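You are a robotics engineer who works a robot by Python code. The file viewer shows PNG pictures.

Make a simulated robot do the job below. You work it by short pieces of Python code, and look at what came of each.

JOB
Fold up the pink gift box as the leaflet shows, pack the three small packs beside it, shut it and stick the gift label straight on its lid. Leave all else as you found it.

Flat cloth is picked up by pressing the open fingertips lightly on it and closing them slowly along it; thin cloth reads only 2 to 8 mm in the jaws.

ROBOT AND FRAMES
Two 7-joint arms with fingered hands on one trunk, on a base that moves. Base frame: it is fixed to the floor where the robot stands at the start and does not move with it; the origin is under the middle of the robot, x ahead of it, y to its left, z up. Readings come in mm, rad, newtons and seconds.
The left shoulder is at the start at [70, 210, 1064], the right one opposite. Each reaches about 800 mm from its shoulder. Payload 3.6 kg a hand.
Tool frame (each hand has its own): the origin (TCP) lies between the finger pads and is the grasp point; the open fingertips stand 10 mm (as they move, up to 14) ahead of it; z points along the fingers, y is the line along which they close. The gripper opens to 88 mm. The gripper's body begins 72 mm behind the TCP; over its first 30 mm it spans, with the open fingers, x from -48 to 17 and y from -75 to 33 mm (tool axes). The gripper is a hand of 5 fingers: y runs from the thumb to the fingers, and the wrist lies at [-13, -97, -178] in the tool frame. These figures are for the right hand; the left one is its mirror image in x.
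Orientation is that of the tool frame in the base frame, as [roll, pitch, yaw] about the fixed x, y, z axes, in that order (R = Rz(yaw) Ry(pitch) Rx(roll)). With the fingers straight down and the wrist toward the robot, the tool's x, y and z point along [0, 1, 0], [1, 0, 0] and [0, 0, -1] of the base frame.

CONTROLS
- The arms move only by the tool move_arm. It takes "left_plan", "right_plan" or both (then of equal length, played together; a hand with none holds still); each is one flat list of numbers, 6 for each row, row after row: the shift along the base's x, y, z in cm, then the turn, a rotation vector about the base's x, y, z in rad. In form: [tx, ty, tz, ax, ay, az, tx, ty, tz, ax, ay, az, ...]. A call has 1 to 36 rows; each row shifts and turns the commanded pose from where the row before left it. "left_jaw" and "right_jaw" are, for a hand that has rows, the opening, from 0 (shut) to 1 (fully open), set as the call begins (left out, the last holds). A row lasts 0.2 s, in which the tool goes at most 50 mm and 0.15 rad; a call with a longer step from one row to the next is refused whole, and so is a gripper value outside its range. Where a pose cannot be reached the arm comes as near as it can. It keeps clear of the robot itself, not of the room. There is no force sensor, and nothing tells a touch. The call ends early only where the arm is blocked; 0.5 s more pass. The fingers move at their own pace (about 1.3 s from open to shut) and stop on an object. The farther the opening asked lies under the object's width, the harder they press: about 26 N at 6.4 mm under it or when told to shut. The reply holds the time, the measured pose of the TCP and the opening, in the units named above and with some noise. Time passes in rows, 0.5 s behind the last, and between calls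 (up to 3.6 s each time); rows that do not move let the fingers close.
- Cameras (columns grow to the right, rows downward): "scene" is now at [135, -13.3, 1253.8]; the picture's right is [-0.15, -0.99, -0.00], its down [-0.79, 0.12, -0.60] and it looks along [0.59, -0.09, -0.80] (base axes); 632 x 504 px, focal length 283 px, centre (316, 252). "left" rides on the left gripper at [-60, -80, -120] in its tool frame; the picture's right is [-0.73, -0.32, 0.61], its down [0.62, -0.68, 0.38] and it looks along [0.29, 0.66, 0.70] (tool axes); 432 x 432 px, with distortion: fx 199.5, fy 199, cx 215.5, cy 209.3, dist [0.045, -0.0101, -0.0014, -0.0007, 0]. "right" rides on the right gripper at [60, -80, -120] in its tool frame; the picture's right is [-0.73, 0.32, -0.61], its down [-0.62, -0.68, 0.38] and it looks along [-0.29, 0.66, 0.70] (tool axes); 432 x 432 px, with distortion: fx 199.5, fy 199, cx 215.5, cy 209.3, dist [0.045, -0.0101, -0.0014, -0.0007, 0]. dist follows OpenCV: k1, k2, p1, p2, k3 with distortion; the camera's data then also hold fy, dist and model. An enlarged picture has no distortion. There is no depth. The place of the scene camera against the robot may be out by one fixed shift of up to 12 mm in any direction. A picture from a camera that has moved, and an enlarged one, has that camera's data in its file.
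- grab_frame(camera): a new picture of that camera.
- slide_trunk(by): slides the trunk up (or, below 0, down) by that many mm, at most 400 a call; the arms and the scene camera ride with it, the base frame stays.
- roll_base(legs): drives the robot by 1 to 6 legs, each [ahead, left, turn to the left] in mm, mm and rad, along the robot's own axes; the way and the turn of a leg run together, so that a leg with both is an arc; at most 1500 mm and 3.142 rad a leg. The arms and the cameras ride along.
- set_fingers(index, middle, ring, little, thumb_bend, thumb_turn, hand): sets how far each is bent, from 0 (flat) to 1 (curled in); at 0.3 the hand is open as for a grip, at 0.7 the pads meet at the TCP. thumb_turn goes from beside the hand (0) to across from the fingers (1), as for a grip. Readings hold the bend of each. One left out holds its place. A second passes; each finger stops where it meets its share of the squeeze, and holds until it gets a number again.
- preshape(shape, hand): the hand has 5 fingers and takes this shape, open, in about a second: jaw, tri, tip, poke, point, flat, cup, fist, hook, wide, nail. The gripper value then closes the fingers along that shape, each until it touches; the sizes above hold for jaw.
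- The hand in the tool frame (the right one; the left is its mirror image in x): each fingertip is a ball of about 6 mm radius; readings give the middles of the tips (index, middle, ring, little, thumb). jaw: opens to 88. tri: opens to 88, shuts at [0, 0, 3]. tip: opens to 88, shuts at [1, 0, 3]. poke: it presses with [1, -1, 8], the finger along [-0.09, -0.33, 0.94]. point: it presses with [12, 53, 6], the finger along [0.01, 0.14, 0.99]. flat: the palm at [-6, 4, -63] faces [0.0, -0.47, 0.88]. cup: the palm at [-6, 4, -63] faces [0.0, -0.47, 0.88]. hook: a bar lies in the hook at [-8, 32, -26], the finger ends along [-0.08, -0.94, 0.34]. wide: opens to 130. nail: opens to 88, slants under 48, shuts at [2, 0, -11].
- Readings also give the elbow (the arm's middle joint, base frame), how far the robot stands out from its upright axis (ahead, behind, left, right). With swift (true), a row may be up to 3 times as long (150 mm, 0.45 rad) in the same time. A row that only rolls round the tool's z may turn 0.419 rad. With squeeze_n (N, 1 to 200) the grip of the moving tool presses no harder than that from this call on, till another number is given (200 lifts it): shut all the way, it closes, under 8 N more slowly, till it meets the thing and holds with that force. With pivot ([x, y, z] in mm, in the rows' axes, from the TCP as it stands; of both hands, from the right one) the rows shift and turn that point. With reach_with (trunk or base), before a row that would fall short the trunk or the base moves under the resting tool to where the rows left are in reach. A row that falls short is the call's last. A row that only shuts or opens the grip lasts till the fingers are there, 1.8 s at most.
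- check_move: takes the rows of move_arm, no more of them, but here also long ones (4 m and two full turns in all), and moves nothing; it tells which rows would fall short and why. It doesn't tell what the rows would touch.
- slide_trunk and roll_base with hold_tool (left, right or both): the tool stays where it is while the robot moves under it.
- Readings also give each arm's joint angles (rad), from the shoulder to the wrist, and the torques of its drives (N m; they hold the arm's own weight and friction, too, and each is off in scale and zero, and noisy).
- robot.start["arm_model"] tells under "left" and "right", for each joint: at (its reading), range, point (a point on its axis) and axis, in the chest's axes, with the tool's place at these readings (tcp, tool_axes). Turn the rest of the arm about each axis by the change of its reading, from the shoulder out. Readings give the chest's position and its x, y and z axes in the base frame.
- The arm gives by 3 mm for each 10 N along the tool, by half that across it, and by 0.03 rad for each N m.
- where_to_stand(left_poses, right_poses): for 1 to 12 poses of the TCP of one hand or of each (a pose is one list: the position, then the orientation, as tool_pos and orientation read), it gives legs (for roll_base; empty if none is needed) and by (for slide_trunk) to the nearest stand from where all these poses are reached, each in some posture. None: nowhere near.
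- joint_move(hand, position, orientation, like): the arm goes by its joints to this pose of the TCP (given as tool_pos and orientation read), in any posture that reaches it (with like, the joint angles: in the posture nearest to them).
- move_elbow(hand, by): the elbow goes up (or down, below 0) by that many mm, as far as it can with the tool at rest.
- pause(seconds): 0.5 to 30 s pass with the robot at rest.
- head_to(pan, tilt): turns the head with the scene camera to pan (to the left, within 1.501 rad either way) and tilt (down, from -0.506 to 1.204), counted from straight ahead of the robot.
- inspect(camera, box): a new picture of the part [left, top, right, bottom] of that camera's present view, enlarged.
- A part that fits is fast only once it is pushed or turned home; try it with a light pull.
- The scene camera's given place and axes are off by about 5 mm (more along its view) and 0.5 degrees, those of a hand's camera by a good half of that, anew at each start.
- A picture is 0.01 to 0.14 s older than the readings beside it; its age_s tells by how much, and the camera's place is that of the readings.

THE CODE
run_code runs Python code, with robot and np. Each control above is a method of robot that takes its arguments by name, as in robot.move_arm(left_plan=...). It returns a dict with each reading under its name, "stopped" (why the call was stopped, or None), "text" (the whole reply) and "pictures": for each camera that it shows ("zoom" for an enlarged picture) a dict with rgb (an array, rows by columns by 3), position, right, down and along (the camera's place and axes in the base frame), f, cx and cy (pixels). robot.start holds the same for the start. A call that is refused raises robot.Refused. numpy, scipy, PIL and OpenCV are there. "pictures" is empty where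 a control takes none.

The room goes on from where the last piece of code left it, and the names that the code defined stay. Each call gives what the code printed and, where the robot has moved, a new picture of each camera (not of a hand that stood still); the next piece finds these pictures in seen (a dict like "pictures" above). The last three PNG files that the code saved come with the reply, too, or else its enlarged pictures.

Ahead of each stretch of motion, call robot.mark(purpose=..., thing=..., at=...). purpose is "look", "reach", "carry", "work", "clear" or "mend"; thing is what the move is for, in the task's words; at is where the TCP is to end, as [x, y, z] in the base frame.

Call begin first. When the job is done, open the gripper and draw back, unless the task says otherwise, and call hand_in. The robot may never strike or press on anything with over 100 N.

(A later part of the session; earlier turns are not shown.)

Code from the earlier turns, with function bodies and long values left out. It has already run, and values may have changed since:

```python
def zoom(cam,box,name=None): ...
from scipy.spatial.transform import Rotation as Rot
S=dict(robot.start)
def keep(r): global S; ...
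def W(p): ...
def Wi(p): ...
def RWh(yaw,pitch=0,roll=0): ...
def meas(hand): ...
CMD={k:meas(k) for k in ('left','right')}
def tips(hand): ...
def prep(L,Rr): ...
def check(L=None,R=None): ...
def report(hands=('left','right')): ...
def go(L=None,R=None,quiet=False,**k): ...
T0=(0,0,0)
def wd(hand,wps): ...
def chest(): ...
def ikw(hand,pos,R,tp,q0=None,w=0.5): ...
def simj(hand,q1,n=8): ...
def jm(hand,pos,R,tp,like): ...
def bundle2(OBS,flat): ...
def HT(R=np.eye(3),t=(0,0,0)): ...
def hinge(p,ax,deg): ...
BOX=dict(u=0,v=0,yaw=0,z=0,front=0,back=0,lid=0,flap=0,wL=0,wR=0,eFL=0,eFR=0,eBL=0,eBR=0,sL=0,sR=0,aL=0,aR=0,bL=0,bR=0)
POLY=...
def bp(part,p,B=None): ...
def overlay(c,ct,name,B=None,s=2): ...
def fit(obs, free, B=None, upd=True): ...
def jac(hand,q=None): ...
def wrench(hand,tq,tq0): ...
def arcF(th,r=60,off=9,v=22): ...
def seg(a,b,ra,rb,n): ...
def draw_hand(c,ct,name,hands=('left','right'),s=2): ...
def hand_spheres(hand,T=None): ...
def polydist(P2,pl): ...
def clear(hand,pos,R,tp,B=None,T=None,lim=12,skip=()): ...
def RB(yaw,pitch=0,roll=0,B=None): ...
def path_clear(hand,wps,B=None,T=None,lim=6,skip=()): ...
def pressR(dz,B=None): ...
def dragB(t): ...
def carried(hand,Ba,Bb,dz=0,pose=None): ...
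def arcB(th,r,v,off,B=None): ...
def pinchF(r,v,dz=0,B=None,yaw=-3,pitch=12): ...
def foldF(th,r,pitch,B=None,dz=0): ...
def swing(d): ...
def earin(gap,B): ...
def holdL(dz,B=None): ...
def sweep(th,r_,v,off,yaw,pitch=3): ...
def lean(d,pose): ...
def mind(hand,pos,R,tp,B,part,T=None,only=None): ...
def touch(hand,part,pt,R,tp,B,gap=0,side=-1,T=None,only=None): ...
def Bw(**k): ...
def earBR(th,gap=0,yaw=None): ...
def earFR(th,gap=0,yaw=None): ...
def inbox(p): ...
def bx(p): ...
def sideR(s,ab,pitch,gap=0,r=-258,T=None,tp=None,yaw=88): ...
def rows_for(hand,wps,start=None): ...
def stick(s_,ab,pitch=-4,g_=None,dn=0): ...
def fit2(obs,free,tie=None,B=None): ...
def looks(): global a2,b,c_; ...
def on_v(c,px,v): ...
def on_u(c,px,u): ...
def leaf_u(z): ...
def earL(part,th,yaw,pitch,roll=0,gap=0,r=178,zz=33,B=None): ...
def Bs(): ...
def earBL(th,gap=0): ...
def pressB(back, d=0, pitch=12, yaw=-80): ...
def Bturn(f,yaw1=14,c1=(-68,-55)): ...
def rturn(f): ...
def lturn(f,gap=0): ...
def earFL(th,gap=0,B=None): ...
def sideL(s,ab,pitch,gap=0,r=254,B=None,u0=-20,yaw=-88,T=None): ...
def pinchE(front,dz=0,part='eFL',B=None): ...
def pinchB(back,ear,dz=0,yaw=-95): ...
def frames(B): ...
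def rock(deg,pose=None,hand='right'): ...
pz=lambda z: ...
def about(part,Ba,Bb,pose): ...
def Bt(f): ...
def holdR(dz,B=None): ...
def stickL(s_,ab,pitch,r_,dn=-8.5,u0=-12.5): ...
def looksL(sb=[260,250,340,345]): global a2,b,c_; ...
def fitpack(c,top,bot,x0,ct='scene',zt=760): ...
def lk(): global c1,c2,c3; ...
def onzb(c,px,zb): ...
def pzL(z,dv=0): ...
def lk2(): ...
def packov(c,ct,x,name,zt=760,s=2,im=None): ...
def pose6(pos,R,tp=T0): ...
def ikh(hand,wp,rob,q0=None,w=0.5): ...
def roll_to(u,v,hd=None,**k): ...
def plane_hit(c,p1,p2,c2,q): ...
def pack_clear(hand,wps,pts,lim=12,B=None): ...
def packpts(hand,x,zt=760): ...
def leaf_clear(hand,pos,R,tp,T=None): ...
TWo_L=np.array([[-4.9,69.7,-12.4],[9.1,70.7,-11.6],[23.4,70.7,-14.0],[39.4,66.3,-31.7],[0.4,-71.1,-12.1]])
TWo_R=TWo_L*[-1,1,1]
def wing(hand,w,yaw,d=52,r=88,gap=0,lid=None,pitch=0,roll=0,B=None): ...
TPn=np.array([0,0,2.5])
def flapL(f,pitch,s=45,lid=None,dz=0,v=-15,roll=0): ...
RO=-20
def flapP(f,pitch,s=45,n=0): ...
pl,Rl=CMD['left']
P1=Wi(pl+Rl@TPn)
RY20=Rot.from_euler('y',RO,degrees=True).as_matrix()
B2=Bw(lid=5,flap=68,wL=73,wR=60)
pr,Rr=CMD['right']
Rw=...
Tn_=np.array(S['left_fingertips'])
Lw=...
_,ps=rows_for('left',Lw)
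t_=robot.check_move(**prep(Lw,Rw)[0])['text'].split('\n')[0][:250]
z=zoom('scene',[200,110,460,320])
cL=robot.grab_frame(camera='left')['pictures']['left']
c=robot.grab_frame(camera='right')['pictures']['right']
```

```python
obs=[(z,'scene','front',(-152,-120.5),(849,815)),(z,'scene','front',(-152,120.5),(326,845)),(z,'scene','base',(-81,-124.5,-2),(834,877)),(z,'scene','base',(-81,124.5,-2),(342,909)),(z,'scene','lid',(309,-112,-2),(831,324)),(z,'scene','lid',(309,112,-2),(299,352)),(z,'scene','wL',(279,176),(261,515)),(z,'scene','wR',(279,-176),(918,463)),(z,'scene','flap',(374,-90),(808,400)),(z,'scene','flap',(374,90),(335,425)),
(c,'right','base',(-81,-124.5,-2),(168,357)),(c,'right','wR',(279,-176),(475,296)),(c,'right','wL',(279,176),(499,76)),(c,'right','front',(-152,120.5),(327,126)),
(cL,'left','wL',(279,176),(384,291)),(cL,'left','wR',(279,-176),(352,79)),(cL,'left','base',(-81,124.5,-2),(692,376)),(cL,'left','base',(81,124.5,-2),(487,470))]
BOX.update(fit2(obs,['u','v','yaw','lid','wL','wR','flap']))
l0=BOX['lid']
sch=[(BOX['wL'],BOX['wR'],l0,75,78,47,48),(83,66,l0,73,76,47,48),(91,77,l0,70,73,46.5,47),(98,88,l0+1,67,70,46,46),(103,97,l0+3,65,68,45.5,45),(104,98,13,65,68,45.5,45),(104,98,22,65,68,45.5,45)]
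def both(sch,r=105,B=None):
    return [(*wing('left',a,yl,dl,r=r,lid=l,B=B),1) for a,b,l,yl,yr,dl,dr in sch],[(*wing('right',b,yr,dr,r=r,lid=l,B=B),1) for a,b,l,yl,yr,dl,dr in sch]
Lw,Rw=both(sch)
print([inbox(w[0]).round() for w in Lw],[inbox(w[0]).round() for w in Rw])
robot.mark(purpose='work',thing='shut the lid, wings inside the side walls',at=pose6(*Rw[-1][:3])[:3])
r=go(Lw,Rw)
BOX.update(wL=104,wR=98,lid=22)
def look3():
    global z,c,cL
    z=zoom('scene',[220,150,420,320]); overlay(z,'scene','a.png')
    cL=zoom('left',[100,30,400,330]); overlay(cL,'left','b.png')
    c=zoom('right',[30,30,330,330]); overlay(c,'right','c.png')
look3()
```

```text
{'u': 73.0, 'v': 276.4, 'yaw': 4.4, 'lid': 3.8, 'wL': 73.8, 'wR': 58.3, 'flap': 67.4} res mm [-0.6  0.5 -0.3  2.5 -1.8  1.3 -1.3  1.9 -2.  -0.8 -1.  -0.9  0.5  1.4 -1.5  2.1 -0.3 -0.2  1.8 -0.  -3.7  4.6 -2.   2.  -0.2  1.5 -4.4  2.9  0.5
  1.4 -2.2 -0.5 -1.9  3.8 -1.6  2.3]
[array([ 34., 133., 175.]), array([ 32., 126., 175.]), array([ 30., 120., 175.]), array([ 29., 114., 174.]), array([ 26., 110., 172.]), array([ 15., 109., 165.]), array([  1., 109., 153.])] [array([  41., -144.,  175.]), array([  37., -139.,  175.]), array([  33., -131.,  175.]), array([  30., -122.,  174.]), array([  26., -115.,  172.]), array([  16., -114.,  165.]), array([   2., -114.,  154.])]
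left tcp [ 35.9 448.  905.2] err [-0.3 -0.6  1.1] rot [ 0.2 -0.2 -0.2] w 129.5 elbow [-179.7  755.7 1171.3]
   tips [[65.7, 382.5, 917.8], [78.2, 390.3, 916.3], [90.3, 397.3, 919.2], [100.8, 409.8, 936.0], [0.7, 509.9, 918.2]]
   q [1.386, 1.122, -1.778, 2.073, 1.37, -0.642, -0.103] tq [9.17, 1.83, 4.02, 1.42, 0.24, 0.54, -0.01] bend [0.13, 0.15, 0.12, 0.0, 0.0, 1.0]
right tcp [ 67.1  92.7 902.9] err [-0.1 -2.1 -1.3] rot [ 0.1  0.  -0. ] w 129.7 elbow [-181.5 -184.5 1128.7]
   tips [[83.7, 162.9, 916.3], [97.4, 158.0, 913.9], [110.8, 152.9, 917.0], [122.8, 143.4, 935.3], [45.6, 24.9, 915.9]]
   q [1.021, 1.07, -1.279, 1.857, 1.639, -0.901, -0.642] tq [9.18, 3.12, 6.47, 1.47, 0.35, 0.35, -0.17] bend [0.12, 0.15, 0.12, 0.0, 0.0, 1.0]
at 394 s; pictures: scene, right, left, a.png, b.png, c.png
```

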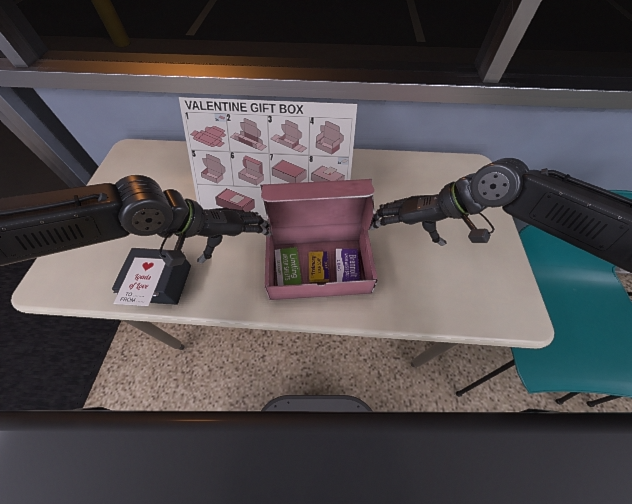

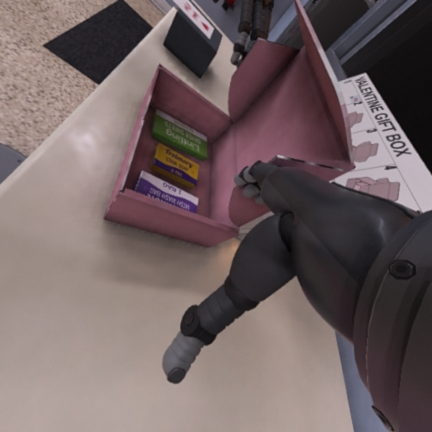

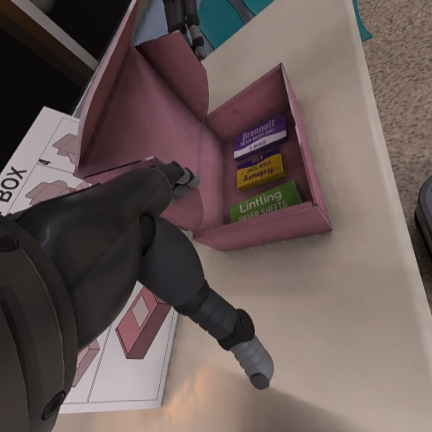

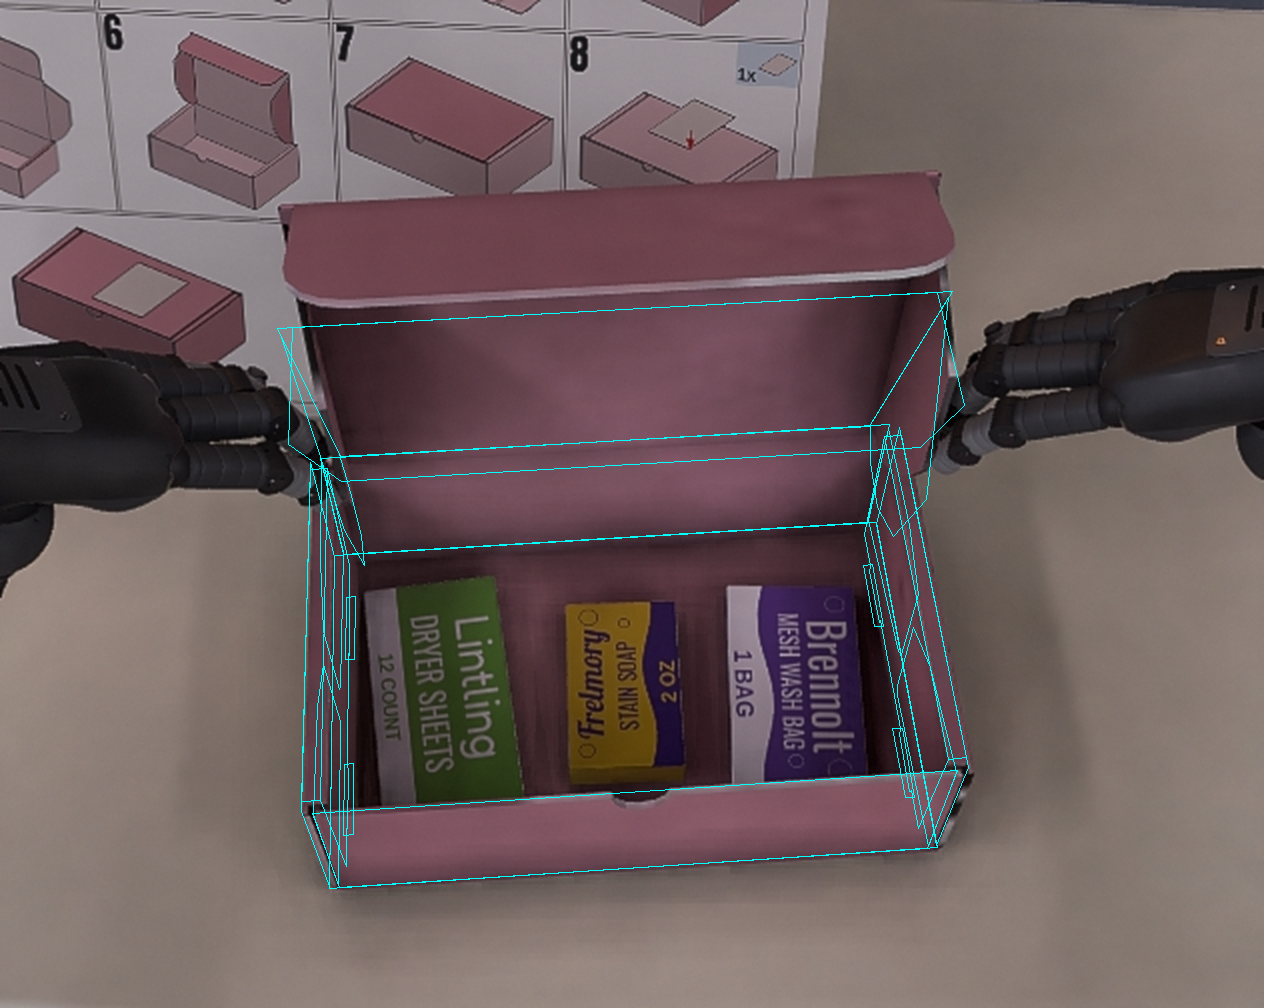

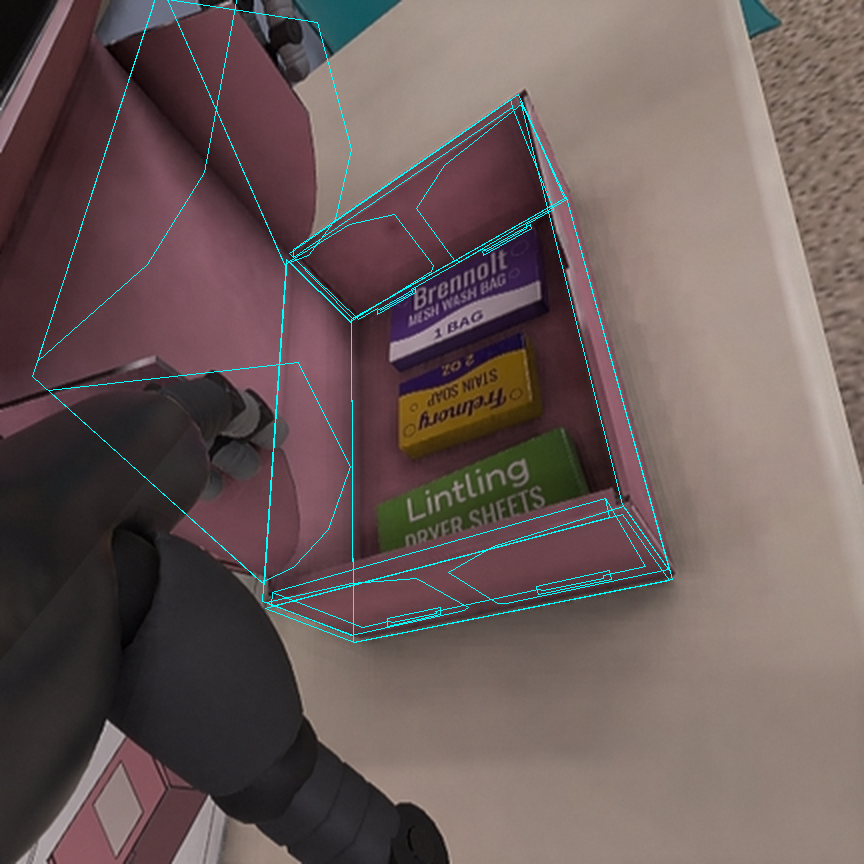

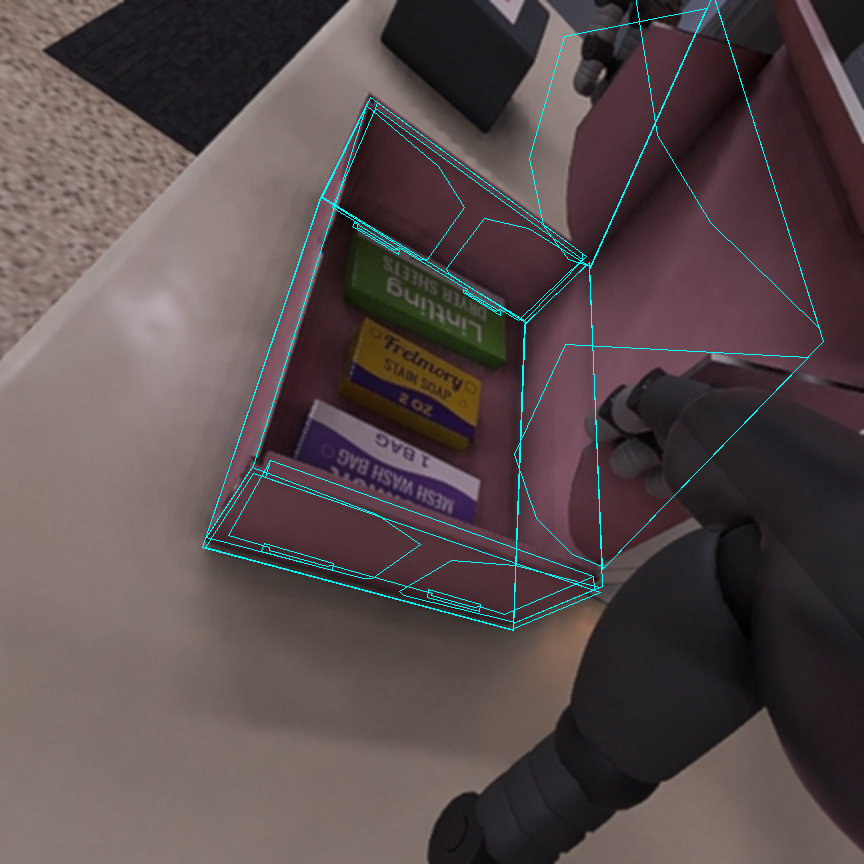

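```python
obs=[(z,'scene','front',(-152,-120.5),(957,769)),(z,'scene','front',(-152,120.5),(318,808)),(z,'scene','base',(-81,-124.5,-2),(942,846)),(z,'scene','base',(-81,124.5,-2),(336,888)),(z,'scene','lid',(309,-112,-2),(941,173)),(z,'scene','lid',(309,112,-2),(279,207)),(z,'scene','wL',(279,176),(320,400)),(z,'scene','wR',(279,-176),(953,378)),(z,'scene','flap',(374,-90),(912,272)),(z,'scene','flap',(374,90),(325,302)),
(c,'right','wR',(279,-176),(712,356)),(c,'right','wL',(279,176),(652,28)),(cL,'left','wL',(279,176),(156,359)),(cL,'left','wR',(221,-176),(305,105)),(c,'right','wL',(221,176),(577,130))]
BOX.update(fit2(obs,['u','v','yaw','lid','wL','wR','flap']))
print([inbox(t).round() for t in tips('left')],[inbox(t).round() for t in tips('right')])
TK_L=np.array([[-5,41.5,4],[9,33,3],[23,24,0],[39.4,66.3,-31.7],[0.4,-71.1,-12.1]]); TK_R=TK_L*[-1,1,1]
def corner(hand,w,lid,r=80,gl=0,out=0,roll=None,B=None):
    # index on the wing's outer face, little finger behind the lid; hand turns with the lid
    s=1 if hand=='left' else -1; k='wL' if s==1 else 'wR'; T=TK_L if s==1 else TK_R
    B=dict(B or BOX); B[k]=w; B['lid']=lid; lam=lid+B['back']-90
    R=RB(-s*90,0,s*(lam if roll is None else roll),B)
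    d=50.
    while d>15:
        p=touch(hand,k,(153+r,s*(112+d)),R,T[0],B,0,T=T,only=['f0'])[0]
        if mind(hand,p,R,T[0],B,'lid',T,['f3'])>gl and (frames(B)['lid'][:3,2]@(p+Wi(W([0,0,0])+R@(T[3]-T[0]))-bp('lid',(200,0),B)))<0: break
        d-=1
    return (p+frames(B)['base'][:3,1]*s*out,R,T[0]),d
for hand,T in (('left',TK_L),('right',TK_R)):
    for lid in (4,30,55):
        wp,d=corner(hand,100,lid); print(hand,lid,d,inbox(wp[0]).round(),clear(hand,*wp,Bw(wL=100,wR=100,lid=lid),T=T,lim=12))
```

```text
{'u': 71.3, 'v': 274.9, 'yaw': 4.1, 'lid': 4.4, 'wL': 98.9, 'wR': 88.8, 'flap': 68.8} res mm [ 1.4  2.8 -1.3  2.8 -1.2  3.6 -1.8  1.7 -1.1 -1.4  1.  -2.2  0.5  3.2  1.4 -0.1  0.3 -0.1  3.2 -0.4 -0.5  3.6  0.1 -0.6 -1.2  2.5 -0.   6.3 -0.9
  3.4]
[array([  2., 108., 155.]), array([ 15., 115., 153.]), array([ 28., 121., 156.]), array([ 39., 132., 173.]), array([-54., 239., 155.])] [array([   4., -113.,  153.]), array([  18., -118.,  151.]), array([  31., -124.,  154.]), array([  42., -135.,  172.]), array([ -43., -248.,  153.])]
left 4 34.0 [ 43. 115. 150.] {'lid:f2': 1.5, 'lid:f3': 0.1, 'wL:f1': -7.5, 'wL:f2': -2.3, 'wL:f0': -0.5, 'wL:f3': 2.5}
left 30 34.0 [ 13. 115. 125.] {'lid:f2': 1.5, 'lid:f3': 0.1, 'wL:f1': -7.5, 'wL:f2': -2.3, 'wL:f0': -0.5, 'wL:f3': 2.5}
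left 55 34.0 [ -3. 115.  91.] {'lid:f2': 1.5, 'lid:f3': 0.1, 'wL:f1': -7.5, 'wL:f2': -2.3, 'wL:f0': -0.5, 'wL:f3': 2.5, 'aL:f0': 9.4, 'bL:f0': 11.8}
right 4 34.0 [  43. -115.  150.] {'lid:f2': 1.5, 'lid:f3': 0.1, 'wR:f1': -7.5, 'wR:f2': -2.3, 'wR:f0': -0.5, 'wR:f3': 2.5}
right 30 34.0 [  13. -115.  125.] {'lid:f2': 1.5, 'lid:f3': 0.1, 'wR:f1': -7.5, 'wR:f2': -2.3, 'wR:f0': -0.5, 'wR:f3': 2.5}
right 55 34.0 [  -3. -115.   91.] {'lid:f2': 1.5, 'lid:f3': 0.1, 'wR:f1': -7.5, 'wR:f2': -2.3, 'wR:f0': -0.5, 'wR:f3': 2.5, 'aR:f0': 9.4, 'bR:f0': 11.8}
at 394 s; pictures: none, as the robot has not moved
```

```python
TK_L=np.array([[-5,49,2.5],[9,-12,-22],[23,-12,-25],[39.4,66.3,-31.7],[0.4,-71.1,-12.1]]); TK_R=TK_L*[-1,1,1]
l0=BOX['lid']
wl,d1=corner('left',100,l0,gl=5,out=44); wr,d2=corner('right',100,l0,gl=5,out=56); print(d1,d2)
Bq=Bw(wL=74,wR=58)
pl,Rl=CMD['left']; pr,Rr=CMD['right']; ev=frames(BOX)['base'][:3,1]; eu=frames(BOX)['base'][:3,0]
Lw=[(Wi(pl)+16*ev+2*eu,Rl,T0,1),(Wi(pl)+34*ev+10*eu,RB(-72),T0,1),(*wl,2)]
Rw=[(Wi(pr)-18*ev+3*eu,Rr,T0,1),(Wi(pr)-42*ev+12*eu,RB(75),T0,1),(*wr,2)]
print(clear('left',*wl,Bq,T=TWo_L,lim=15),clear('right',*wr,Bq,T=TWo_R,lim=15)); print(wd('left',Lw),wd('right',Rw))
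print(leaf_clear('left',*wl,T=TWo_L))
robot.mark(purpose='mend',thing='lid of the gift box: fingertips slid, take it by its corners',at=pose6(*wr)[:3])
r=go(Lw,Rw)
for hand in ('left','right'):
    r=keep(robot.set_fingers(index=0.3,middle=0.95,ring=0.95,little=0.0,hand=hand))
print(S['left_fingertips'],S['right_fingertips'])
BOX.update(wL=74,wR=58)
look3()
```

```text
29.0 29.0
{'wL:f1': 11.4, 'wL:f0': 8.6} {'wR:f1': 14.7, 'wR:f0': 8.1}
[361. 383. 408. 434. 459.] [415. 441. 472. 503.]
{}
left tcp [109.5 485.8 915.9] err [ 0.8 -0.6  0.1] rot [-0.1  0.3  0. ] w 129.5 elbow [-142.6  730.5 1162.9]
   tips [[109.2, 414.3, 928.7], [122.8, 415.7, 927.6], [136.6, 416.9, 931.2], [150.6, 423.7, 948.7], [103.3, 556.9, 928.7]]
   q [1.353, 0.977, -1.623, 1.609, 1.995, -0.927, -1.119] tq [12.15, 2.15, 4.57, 0.42, 0.37, 0.16, 0.04] bend [0.13, 0.15, 0.12, 0.0, 0.0, 1.0]
right tcp [137.4  58.2 916. ] err [-1.6 -0.7  0.2] rot [0.  0.1 0.1] w 129.7 elbow [-129.6 -143.9 1121.5]
   tips [[127.1, 128.9, 927.7], [140.5, 130.0, 927.4], [154.7, 130.2, 931.4], [168.3, 125.8, 950.5], [141.9, -12.8, 929.0]]
   q [1.122, 0.866, -1.227, 1.368, 1.899, -1.239, -1.325] tq [12.29, 3.73, 6.73, 1.0, 0.45, 0.23, -0.1] bend [0.13, 0.15, 0.12, 0.0, 0.0, 1.0]
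[[-4.8, 48.8, 2.0], [7.6, -12.2, -37.2], [20.6, -16.0, -36.9], [44.3, 65.0, -32.1], [-0.5, -71.3, -12.9]] [[5.1, 50.5, 2.0], [-8.8, 19.6, -3.3], [-24.6, 16.4, -3.0], [-46.2, 63.1, -30.7], [0.0, -71.1, -13.1]]
at 398 s; pictures: scene, right, left, a.png, b.png, c.png
```

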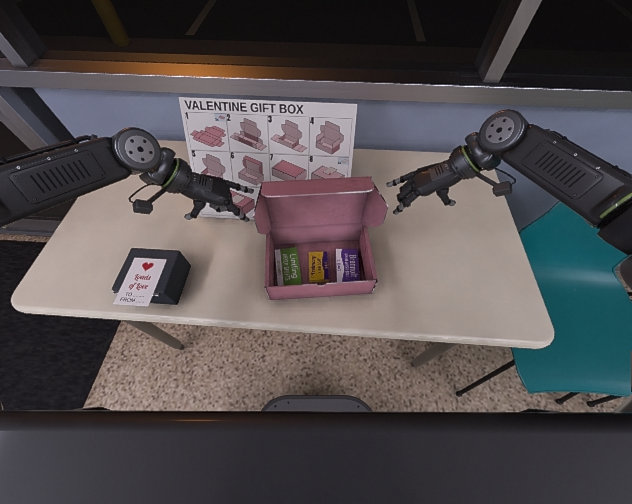

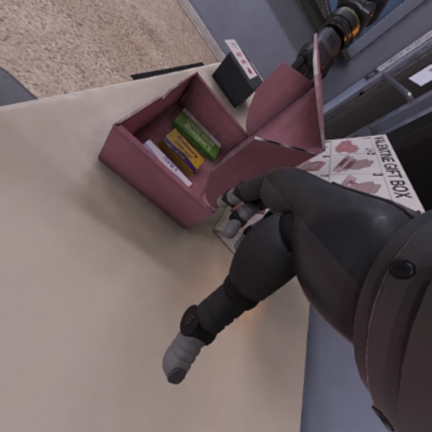

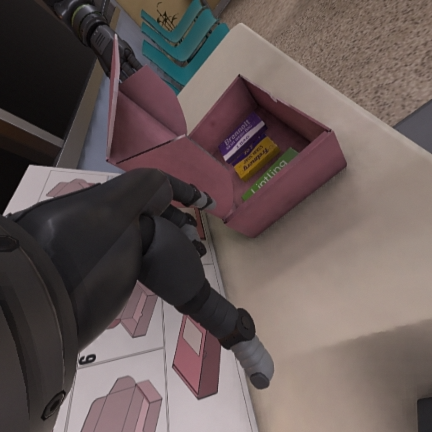

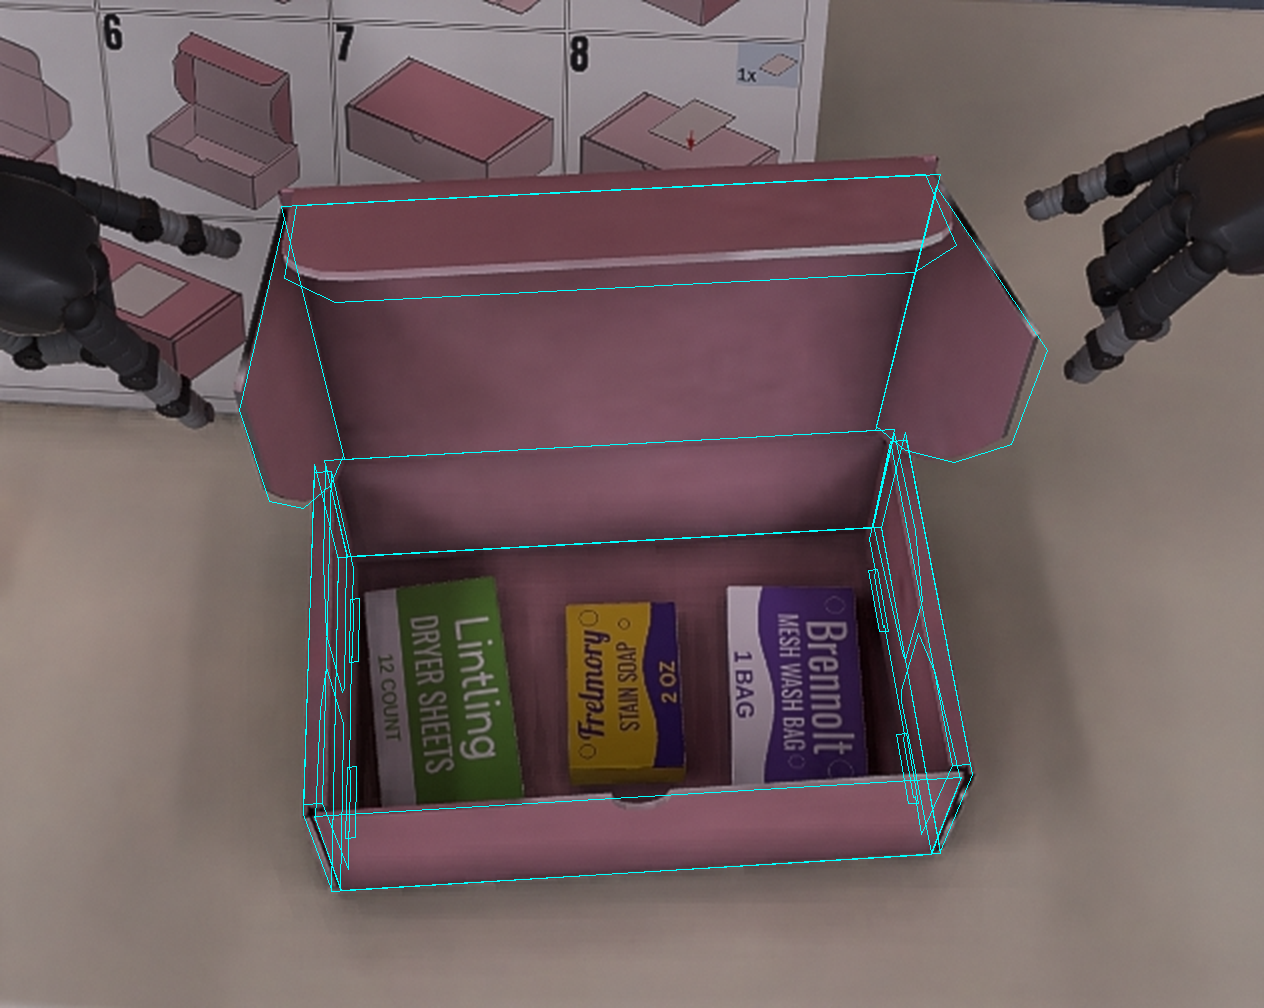

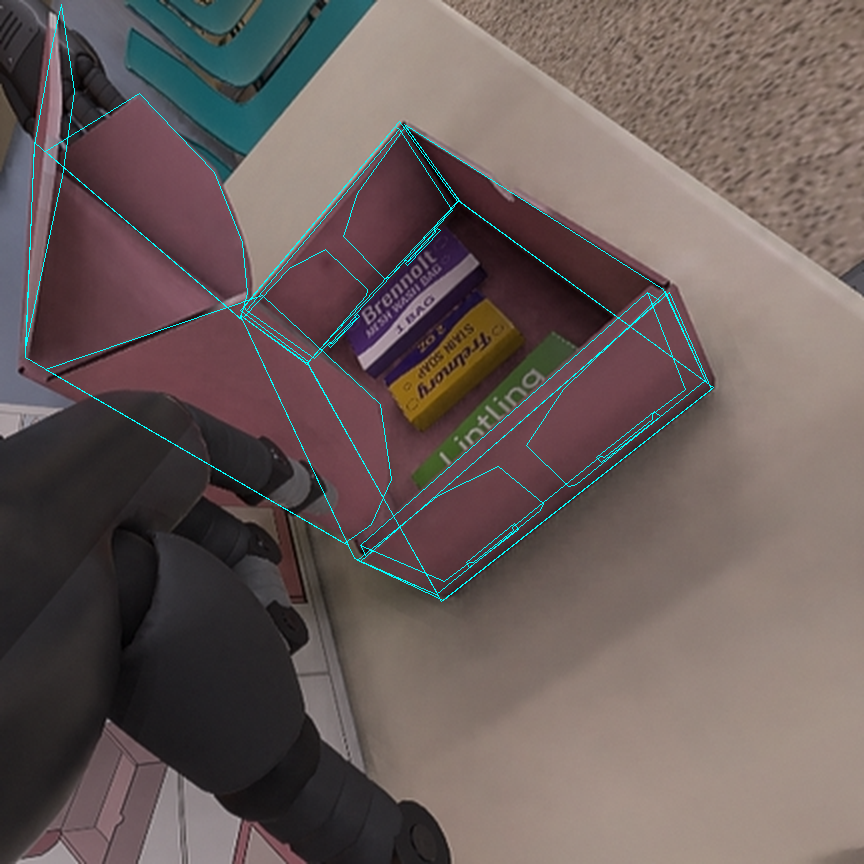

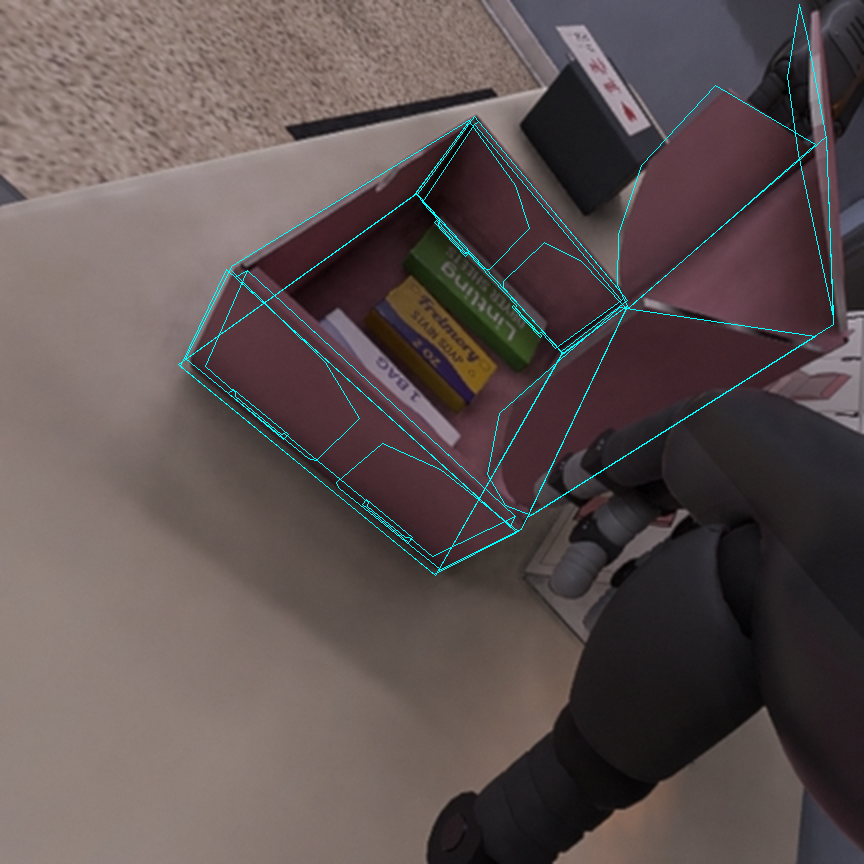

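```python
print(POLY)
print({k:v for k,v in S.items() if k not in('text','pictures')})
look3()
```

```text
{'base': [(-81, -124.5), (-81, 124.5), (81, 124.5), (81, -124.5)], 'front': [(-81, -120.5), (-152, -120.5), (-152, 120.5), (-81, 120.5)], 'back': [(81, -120.5), (153, -120.5), (153, 120.5), (81, 120.5)], 'lid': [(153, -112), (309, -112), (309, 112), (153, 112)], 'flap': [(309, -107), (358, -107), (374, -90), (374, 90), (358, 107), (309, 107)], 'wL': [(156, 112), (160, 130), (182, 155), (221, 176), (279, 176), (303, 112)], 'eFL': [(-83, 120.5), (-83, 191), (-86, 194.5), (-134, 194.5), (-146.5, 168.5), (-150.5, 120.5)], 'eBL': [(83, 120.5), (83, 191), (86, 194.5), (134, 194.5), (146.5, 168.5), (150.5, 120.5)], 'sL': [(-80, 124.5), (-80, 197), (80, 197), (80, 124.5)], 'aL': [(-76, 197), (-76, 204), (76, 204), (76, 197)], 'bL': [(-76, 204), (-73, 274), (-56, 274), (-55, 277), (-28, 277), (-27, 274), (27, 274), (28, 277), (55, 277), (56, 274), (73, 274), (76, 204)], 'wR': [(156, -112), (160, -130), (182, -155), (221, -176), (279, -176), (303, -112)], 'eFR': [(-83, -120.5), (-83, -191), (-86, -194.5), (-134, -194.5), (-146.5, -168.5), (-150.5, -120.5)], 'eBR': [(83, -120.5), (83, -191), (86, -194.5), (134, -194.5), (146.5, -168.5), (150.5, -120.5)], 'sR': [(-80, -124.5), (-80, -197), (80, -197), (80, -124.5)], 'aR': [(-76, -197), (-76, -204), (76, -204), (76, -197)], 'bR': [(-76, -204), (-73, -274), (-56, -274), (-55, -277), (-28, -277), (-27, -274), (27, -274), (28, -277), (55, -277), (56, -274), (73, -274), (76, -204)]}
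{'stopped': None, 't': 398.2, 'left_tool_pos': [599.3, 58.0, 915.8], 'left_orientation': [-3.141, -0.056, 0.273], 'left_grip_width': 105.5, 'left_shape': 'fingers', 'left_bend': [0.3, 0.93, 0.91, 0.0, 0.0, 1.0], 'left_fingertips': [[-4.8, 48.8, 2.0], [7.6, -12.2, -37.2], [20.6, -16.0, -36.9], [44.3, 65.0, -32.1], [-0.5, -71.3, -12.9]], 'left_joint angles': [1.354, 0.977, -1.623, 1.611, 1.993, -0.925, -1.115], 'left_joint torques': [11.77, 2.63, 4.61, 0.67, 0.42, 0.23, -0.01], 'left_elbow': [302.8, 246.9, 1162.9], 'right_tool_pos': [712.6, -355.5, 915.8], 'right_orientation': [3.141, 0.058, -2.868], 'right_grip_width': 106.8, 'right_shape': 'fingers', 'right_bend': [0.3, 0.61, 0.63, 0.0, 0.0, 1.0], 'right_fingertips': [[5.1, 50.5, 2.0], [-8.8, 19.6, -3.3], [-24.6, 16.4, -3.0], [-46.2, 63.1, -30.7], [0.0, -71.1, -13.1]], 'right_joint angles': [1.121, 0.866, -1.225, 1.368, 1.899, -1.237, -1.323], 'right_joint torques': [12.51, 3.35, 6.48, 1.29, 0.36, 0.17, -0.06], 'right_elbow': [491.4, -607.0, 1121.5], 'trunk travel left (down, up)': [-744.0, 196.0], 'robot x, y, heading': [139.9, -242.5, 0.205], 'stands out': [594.0, 267.0, 515.0, 497.0], 'chest position': [143.7, -244.6, 1208.3], 'chest axes': [[0.9789, 0.2041, -0.0031], [-0.2041, 0.979, 0.0], [0.003, 0.0006, 1.0]], 'head pan, tilt': [-0.002, 1.018], 'arm_model': {'left': {'at': [1.95913, 0.62221, -1.62403, 1.75877, 1.32348, -1.41197, 1.16221], 'range': [[-1.15192, 2.96706], [-0.40143, 2.56563], [-2.56563, 2.56563], [0.03491, 2.51327], [-2.86234, 2.86234], [-1.41372, 1.41372], [-3.00197, 3.00197]], 'point': [[67.6, 143.1, 0.2], [67.6, 211.0, 0.2], [136.7, 264.7, 28.6], [314.3, 366.3, 100.0], [376.9, 294.1, 120.2], [457.7, 114.7, 142.4], [491.0, 114.7, 98.6]], 'axis': [[0.0, -1.0, 0.0007], [-0.3808, 0.0006, 0.9247], [-0.7513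, -0.5831, -0.309], [0.3516, 0.0426, -0.9352], [-0.4082, 0.906, -0.1122], [-0.7308, -0.398, -0.5546], [-0.6047, 0.0007, 0.7964]], 'slides': [False, False, False, False, False, False, False], 'tcp': [555.3, 101.9, -35.0], 'tool_axes': [[-0.0001, 1.0, -0.001], [1.0, 0.0001, 0.0037], [0.0037, -0.001, -1.0]]}, 'right': {'at': [0.16703, 2.06141, 0.17453, 2.30855, 1.68197, -1.02748, 0.86882], 'range': [[-1.15192, 2.96706], [-0.40143, 2.56563], [-2.56563, 2.56563], [0.03491, 2.51327], [-2.86234, 2.86234], [-1.41372, 1.41372], [-3.00197, 3.00197]], 'point': [[67.6, -141.6, 0.4], [67.6, -209.6, 0.4], [60.3, -290.7, 43.2], [70.7, -477.7, 152.3], [157.7, -434.1, 161.3], [306.7, -304.7, 145.8], [340.0, -304.7, 102.0]], 'axis': [[0.0, -1.0, 0.0007], [-0.9857, -0.0001, -0.1686], [-0.0794, -0.8817, 0.465], [-0.3176, 0.4646, 0.8266], [0.7527, 0.6537, -0.0782], [0.6084, -0.6452, 0.4621], [0.6045, -0.0005, -0.7966]], 'slides': [False, False, False, False, False, False, False], 'tcp': [404.2, -292.2, -31.7], 'tool_axes': [[-0.0003, 1.0, -0.0009], [1.0, 0.0003, 0.0033], [0.0033, -0.0009, -1.0]]}}, "left joints allow a turn about the tool's z of": [1.396, -3.491], "right joints allow a turn about the tool's z of": [2.094, -0.698], 'right hand out of reach, approached as far as the arm can': 'row 1', 'taken': '', 'stopped in row 4 (right hand)': 'the arm was blocked; the commanded pose is now the measured one'}
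at 398 s; pictures: a.png, b.png, c.png
```

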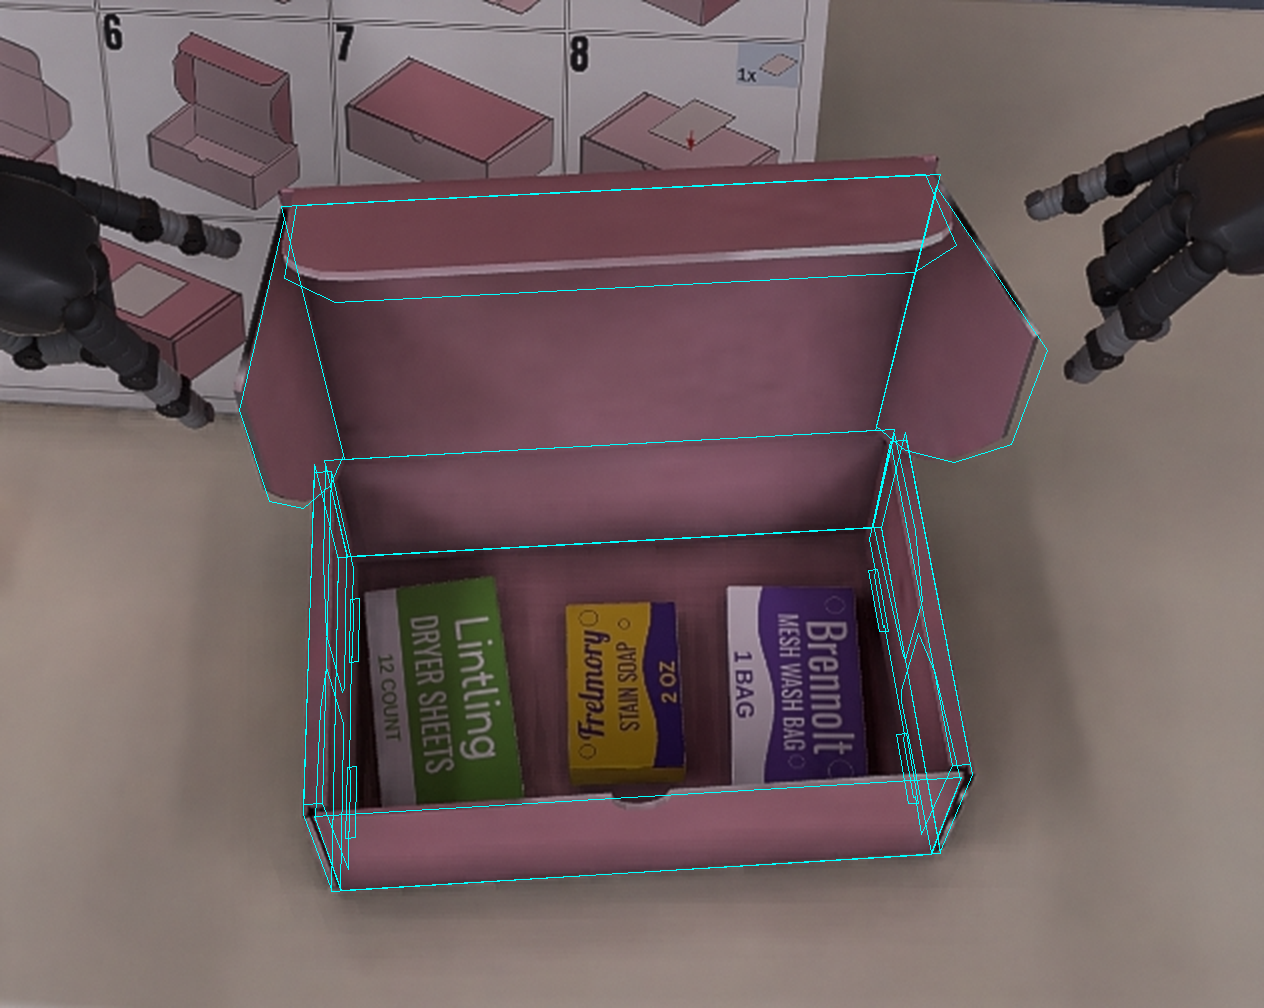

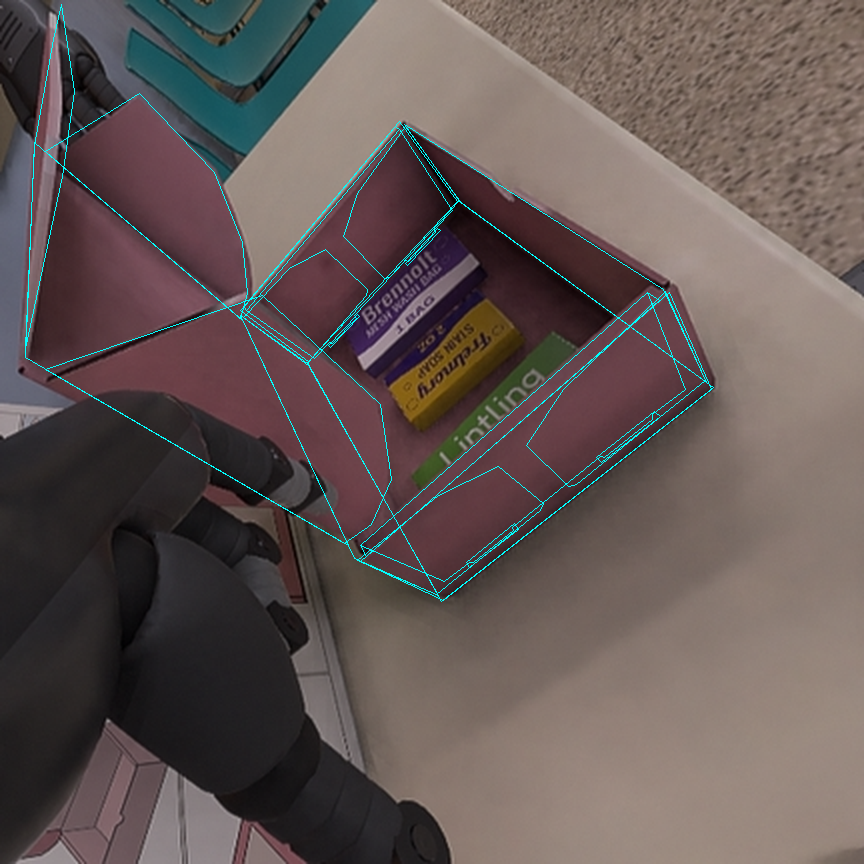

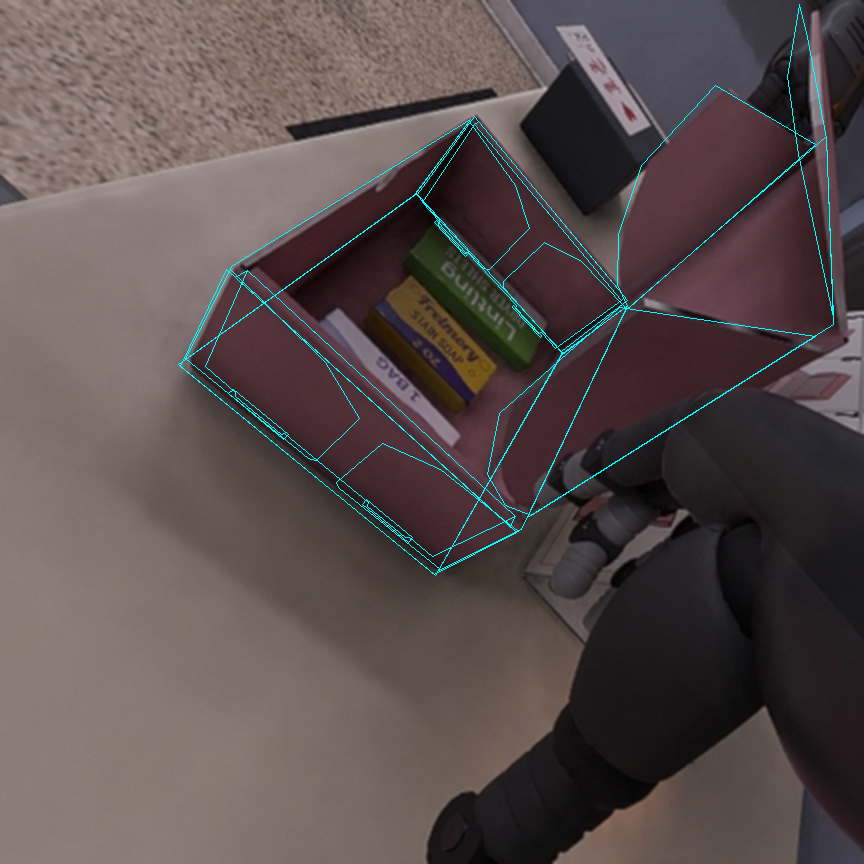

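```python
r=keep(robot.pause(seconds=0.5)); print(S['right_bend'],S['right_fingertips']); print(S['left_bend'],S['left_fingertips'])
BOX.update(lid=2.0,wL=74,wR=61,flap=67)
look3()
```

```text
[0.3, 0.77, 0.78, 0.0, 0.0, 1.0] [[5.1, 50.5, 2.0], [-8.7, 2.7, -15.6], [-22.2, -3.9, -14.1], [-45.4, 64.9, -31.7], [0.0, -71.1, -13.1]]
[0.3, 0.95, 0.94, 0.0, 0.0, 1.0] [[-4.8, 48.8, 2.0], [8.1, -9.9, -41.9], [19.6, -12.9, -44.0], [44.3, 65.0, -32.1], [-0.5, -71.3, -12.9]]
at 399 s; pictures: scene, a.png, b.png, c.png
```

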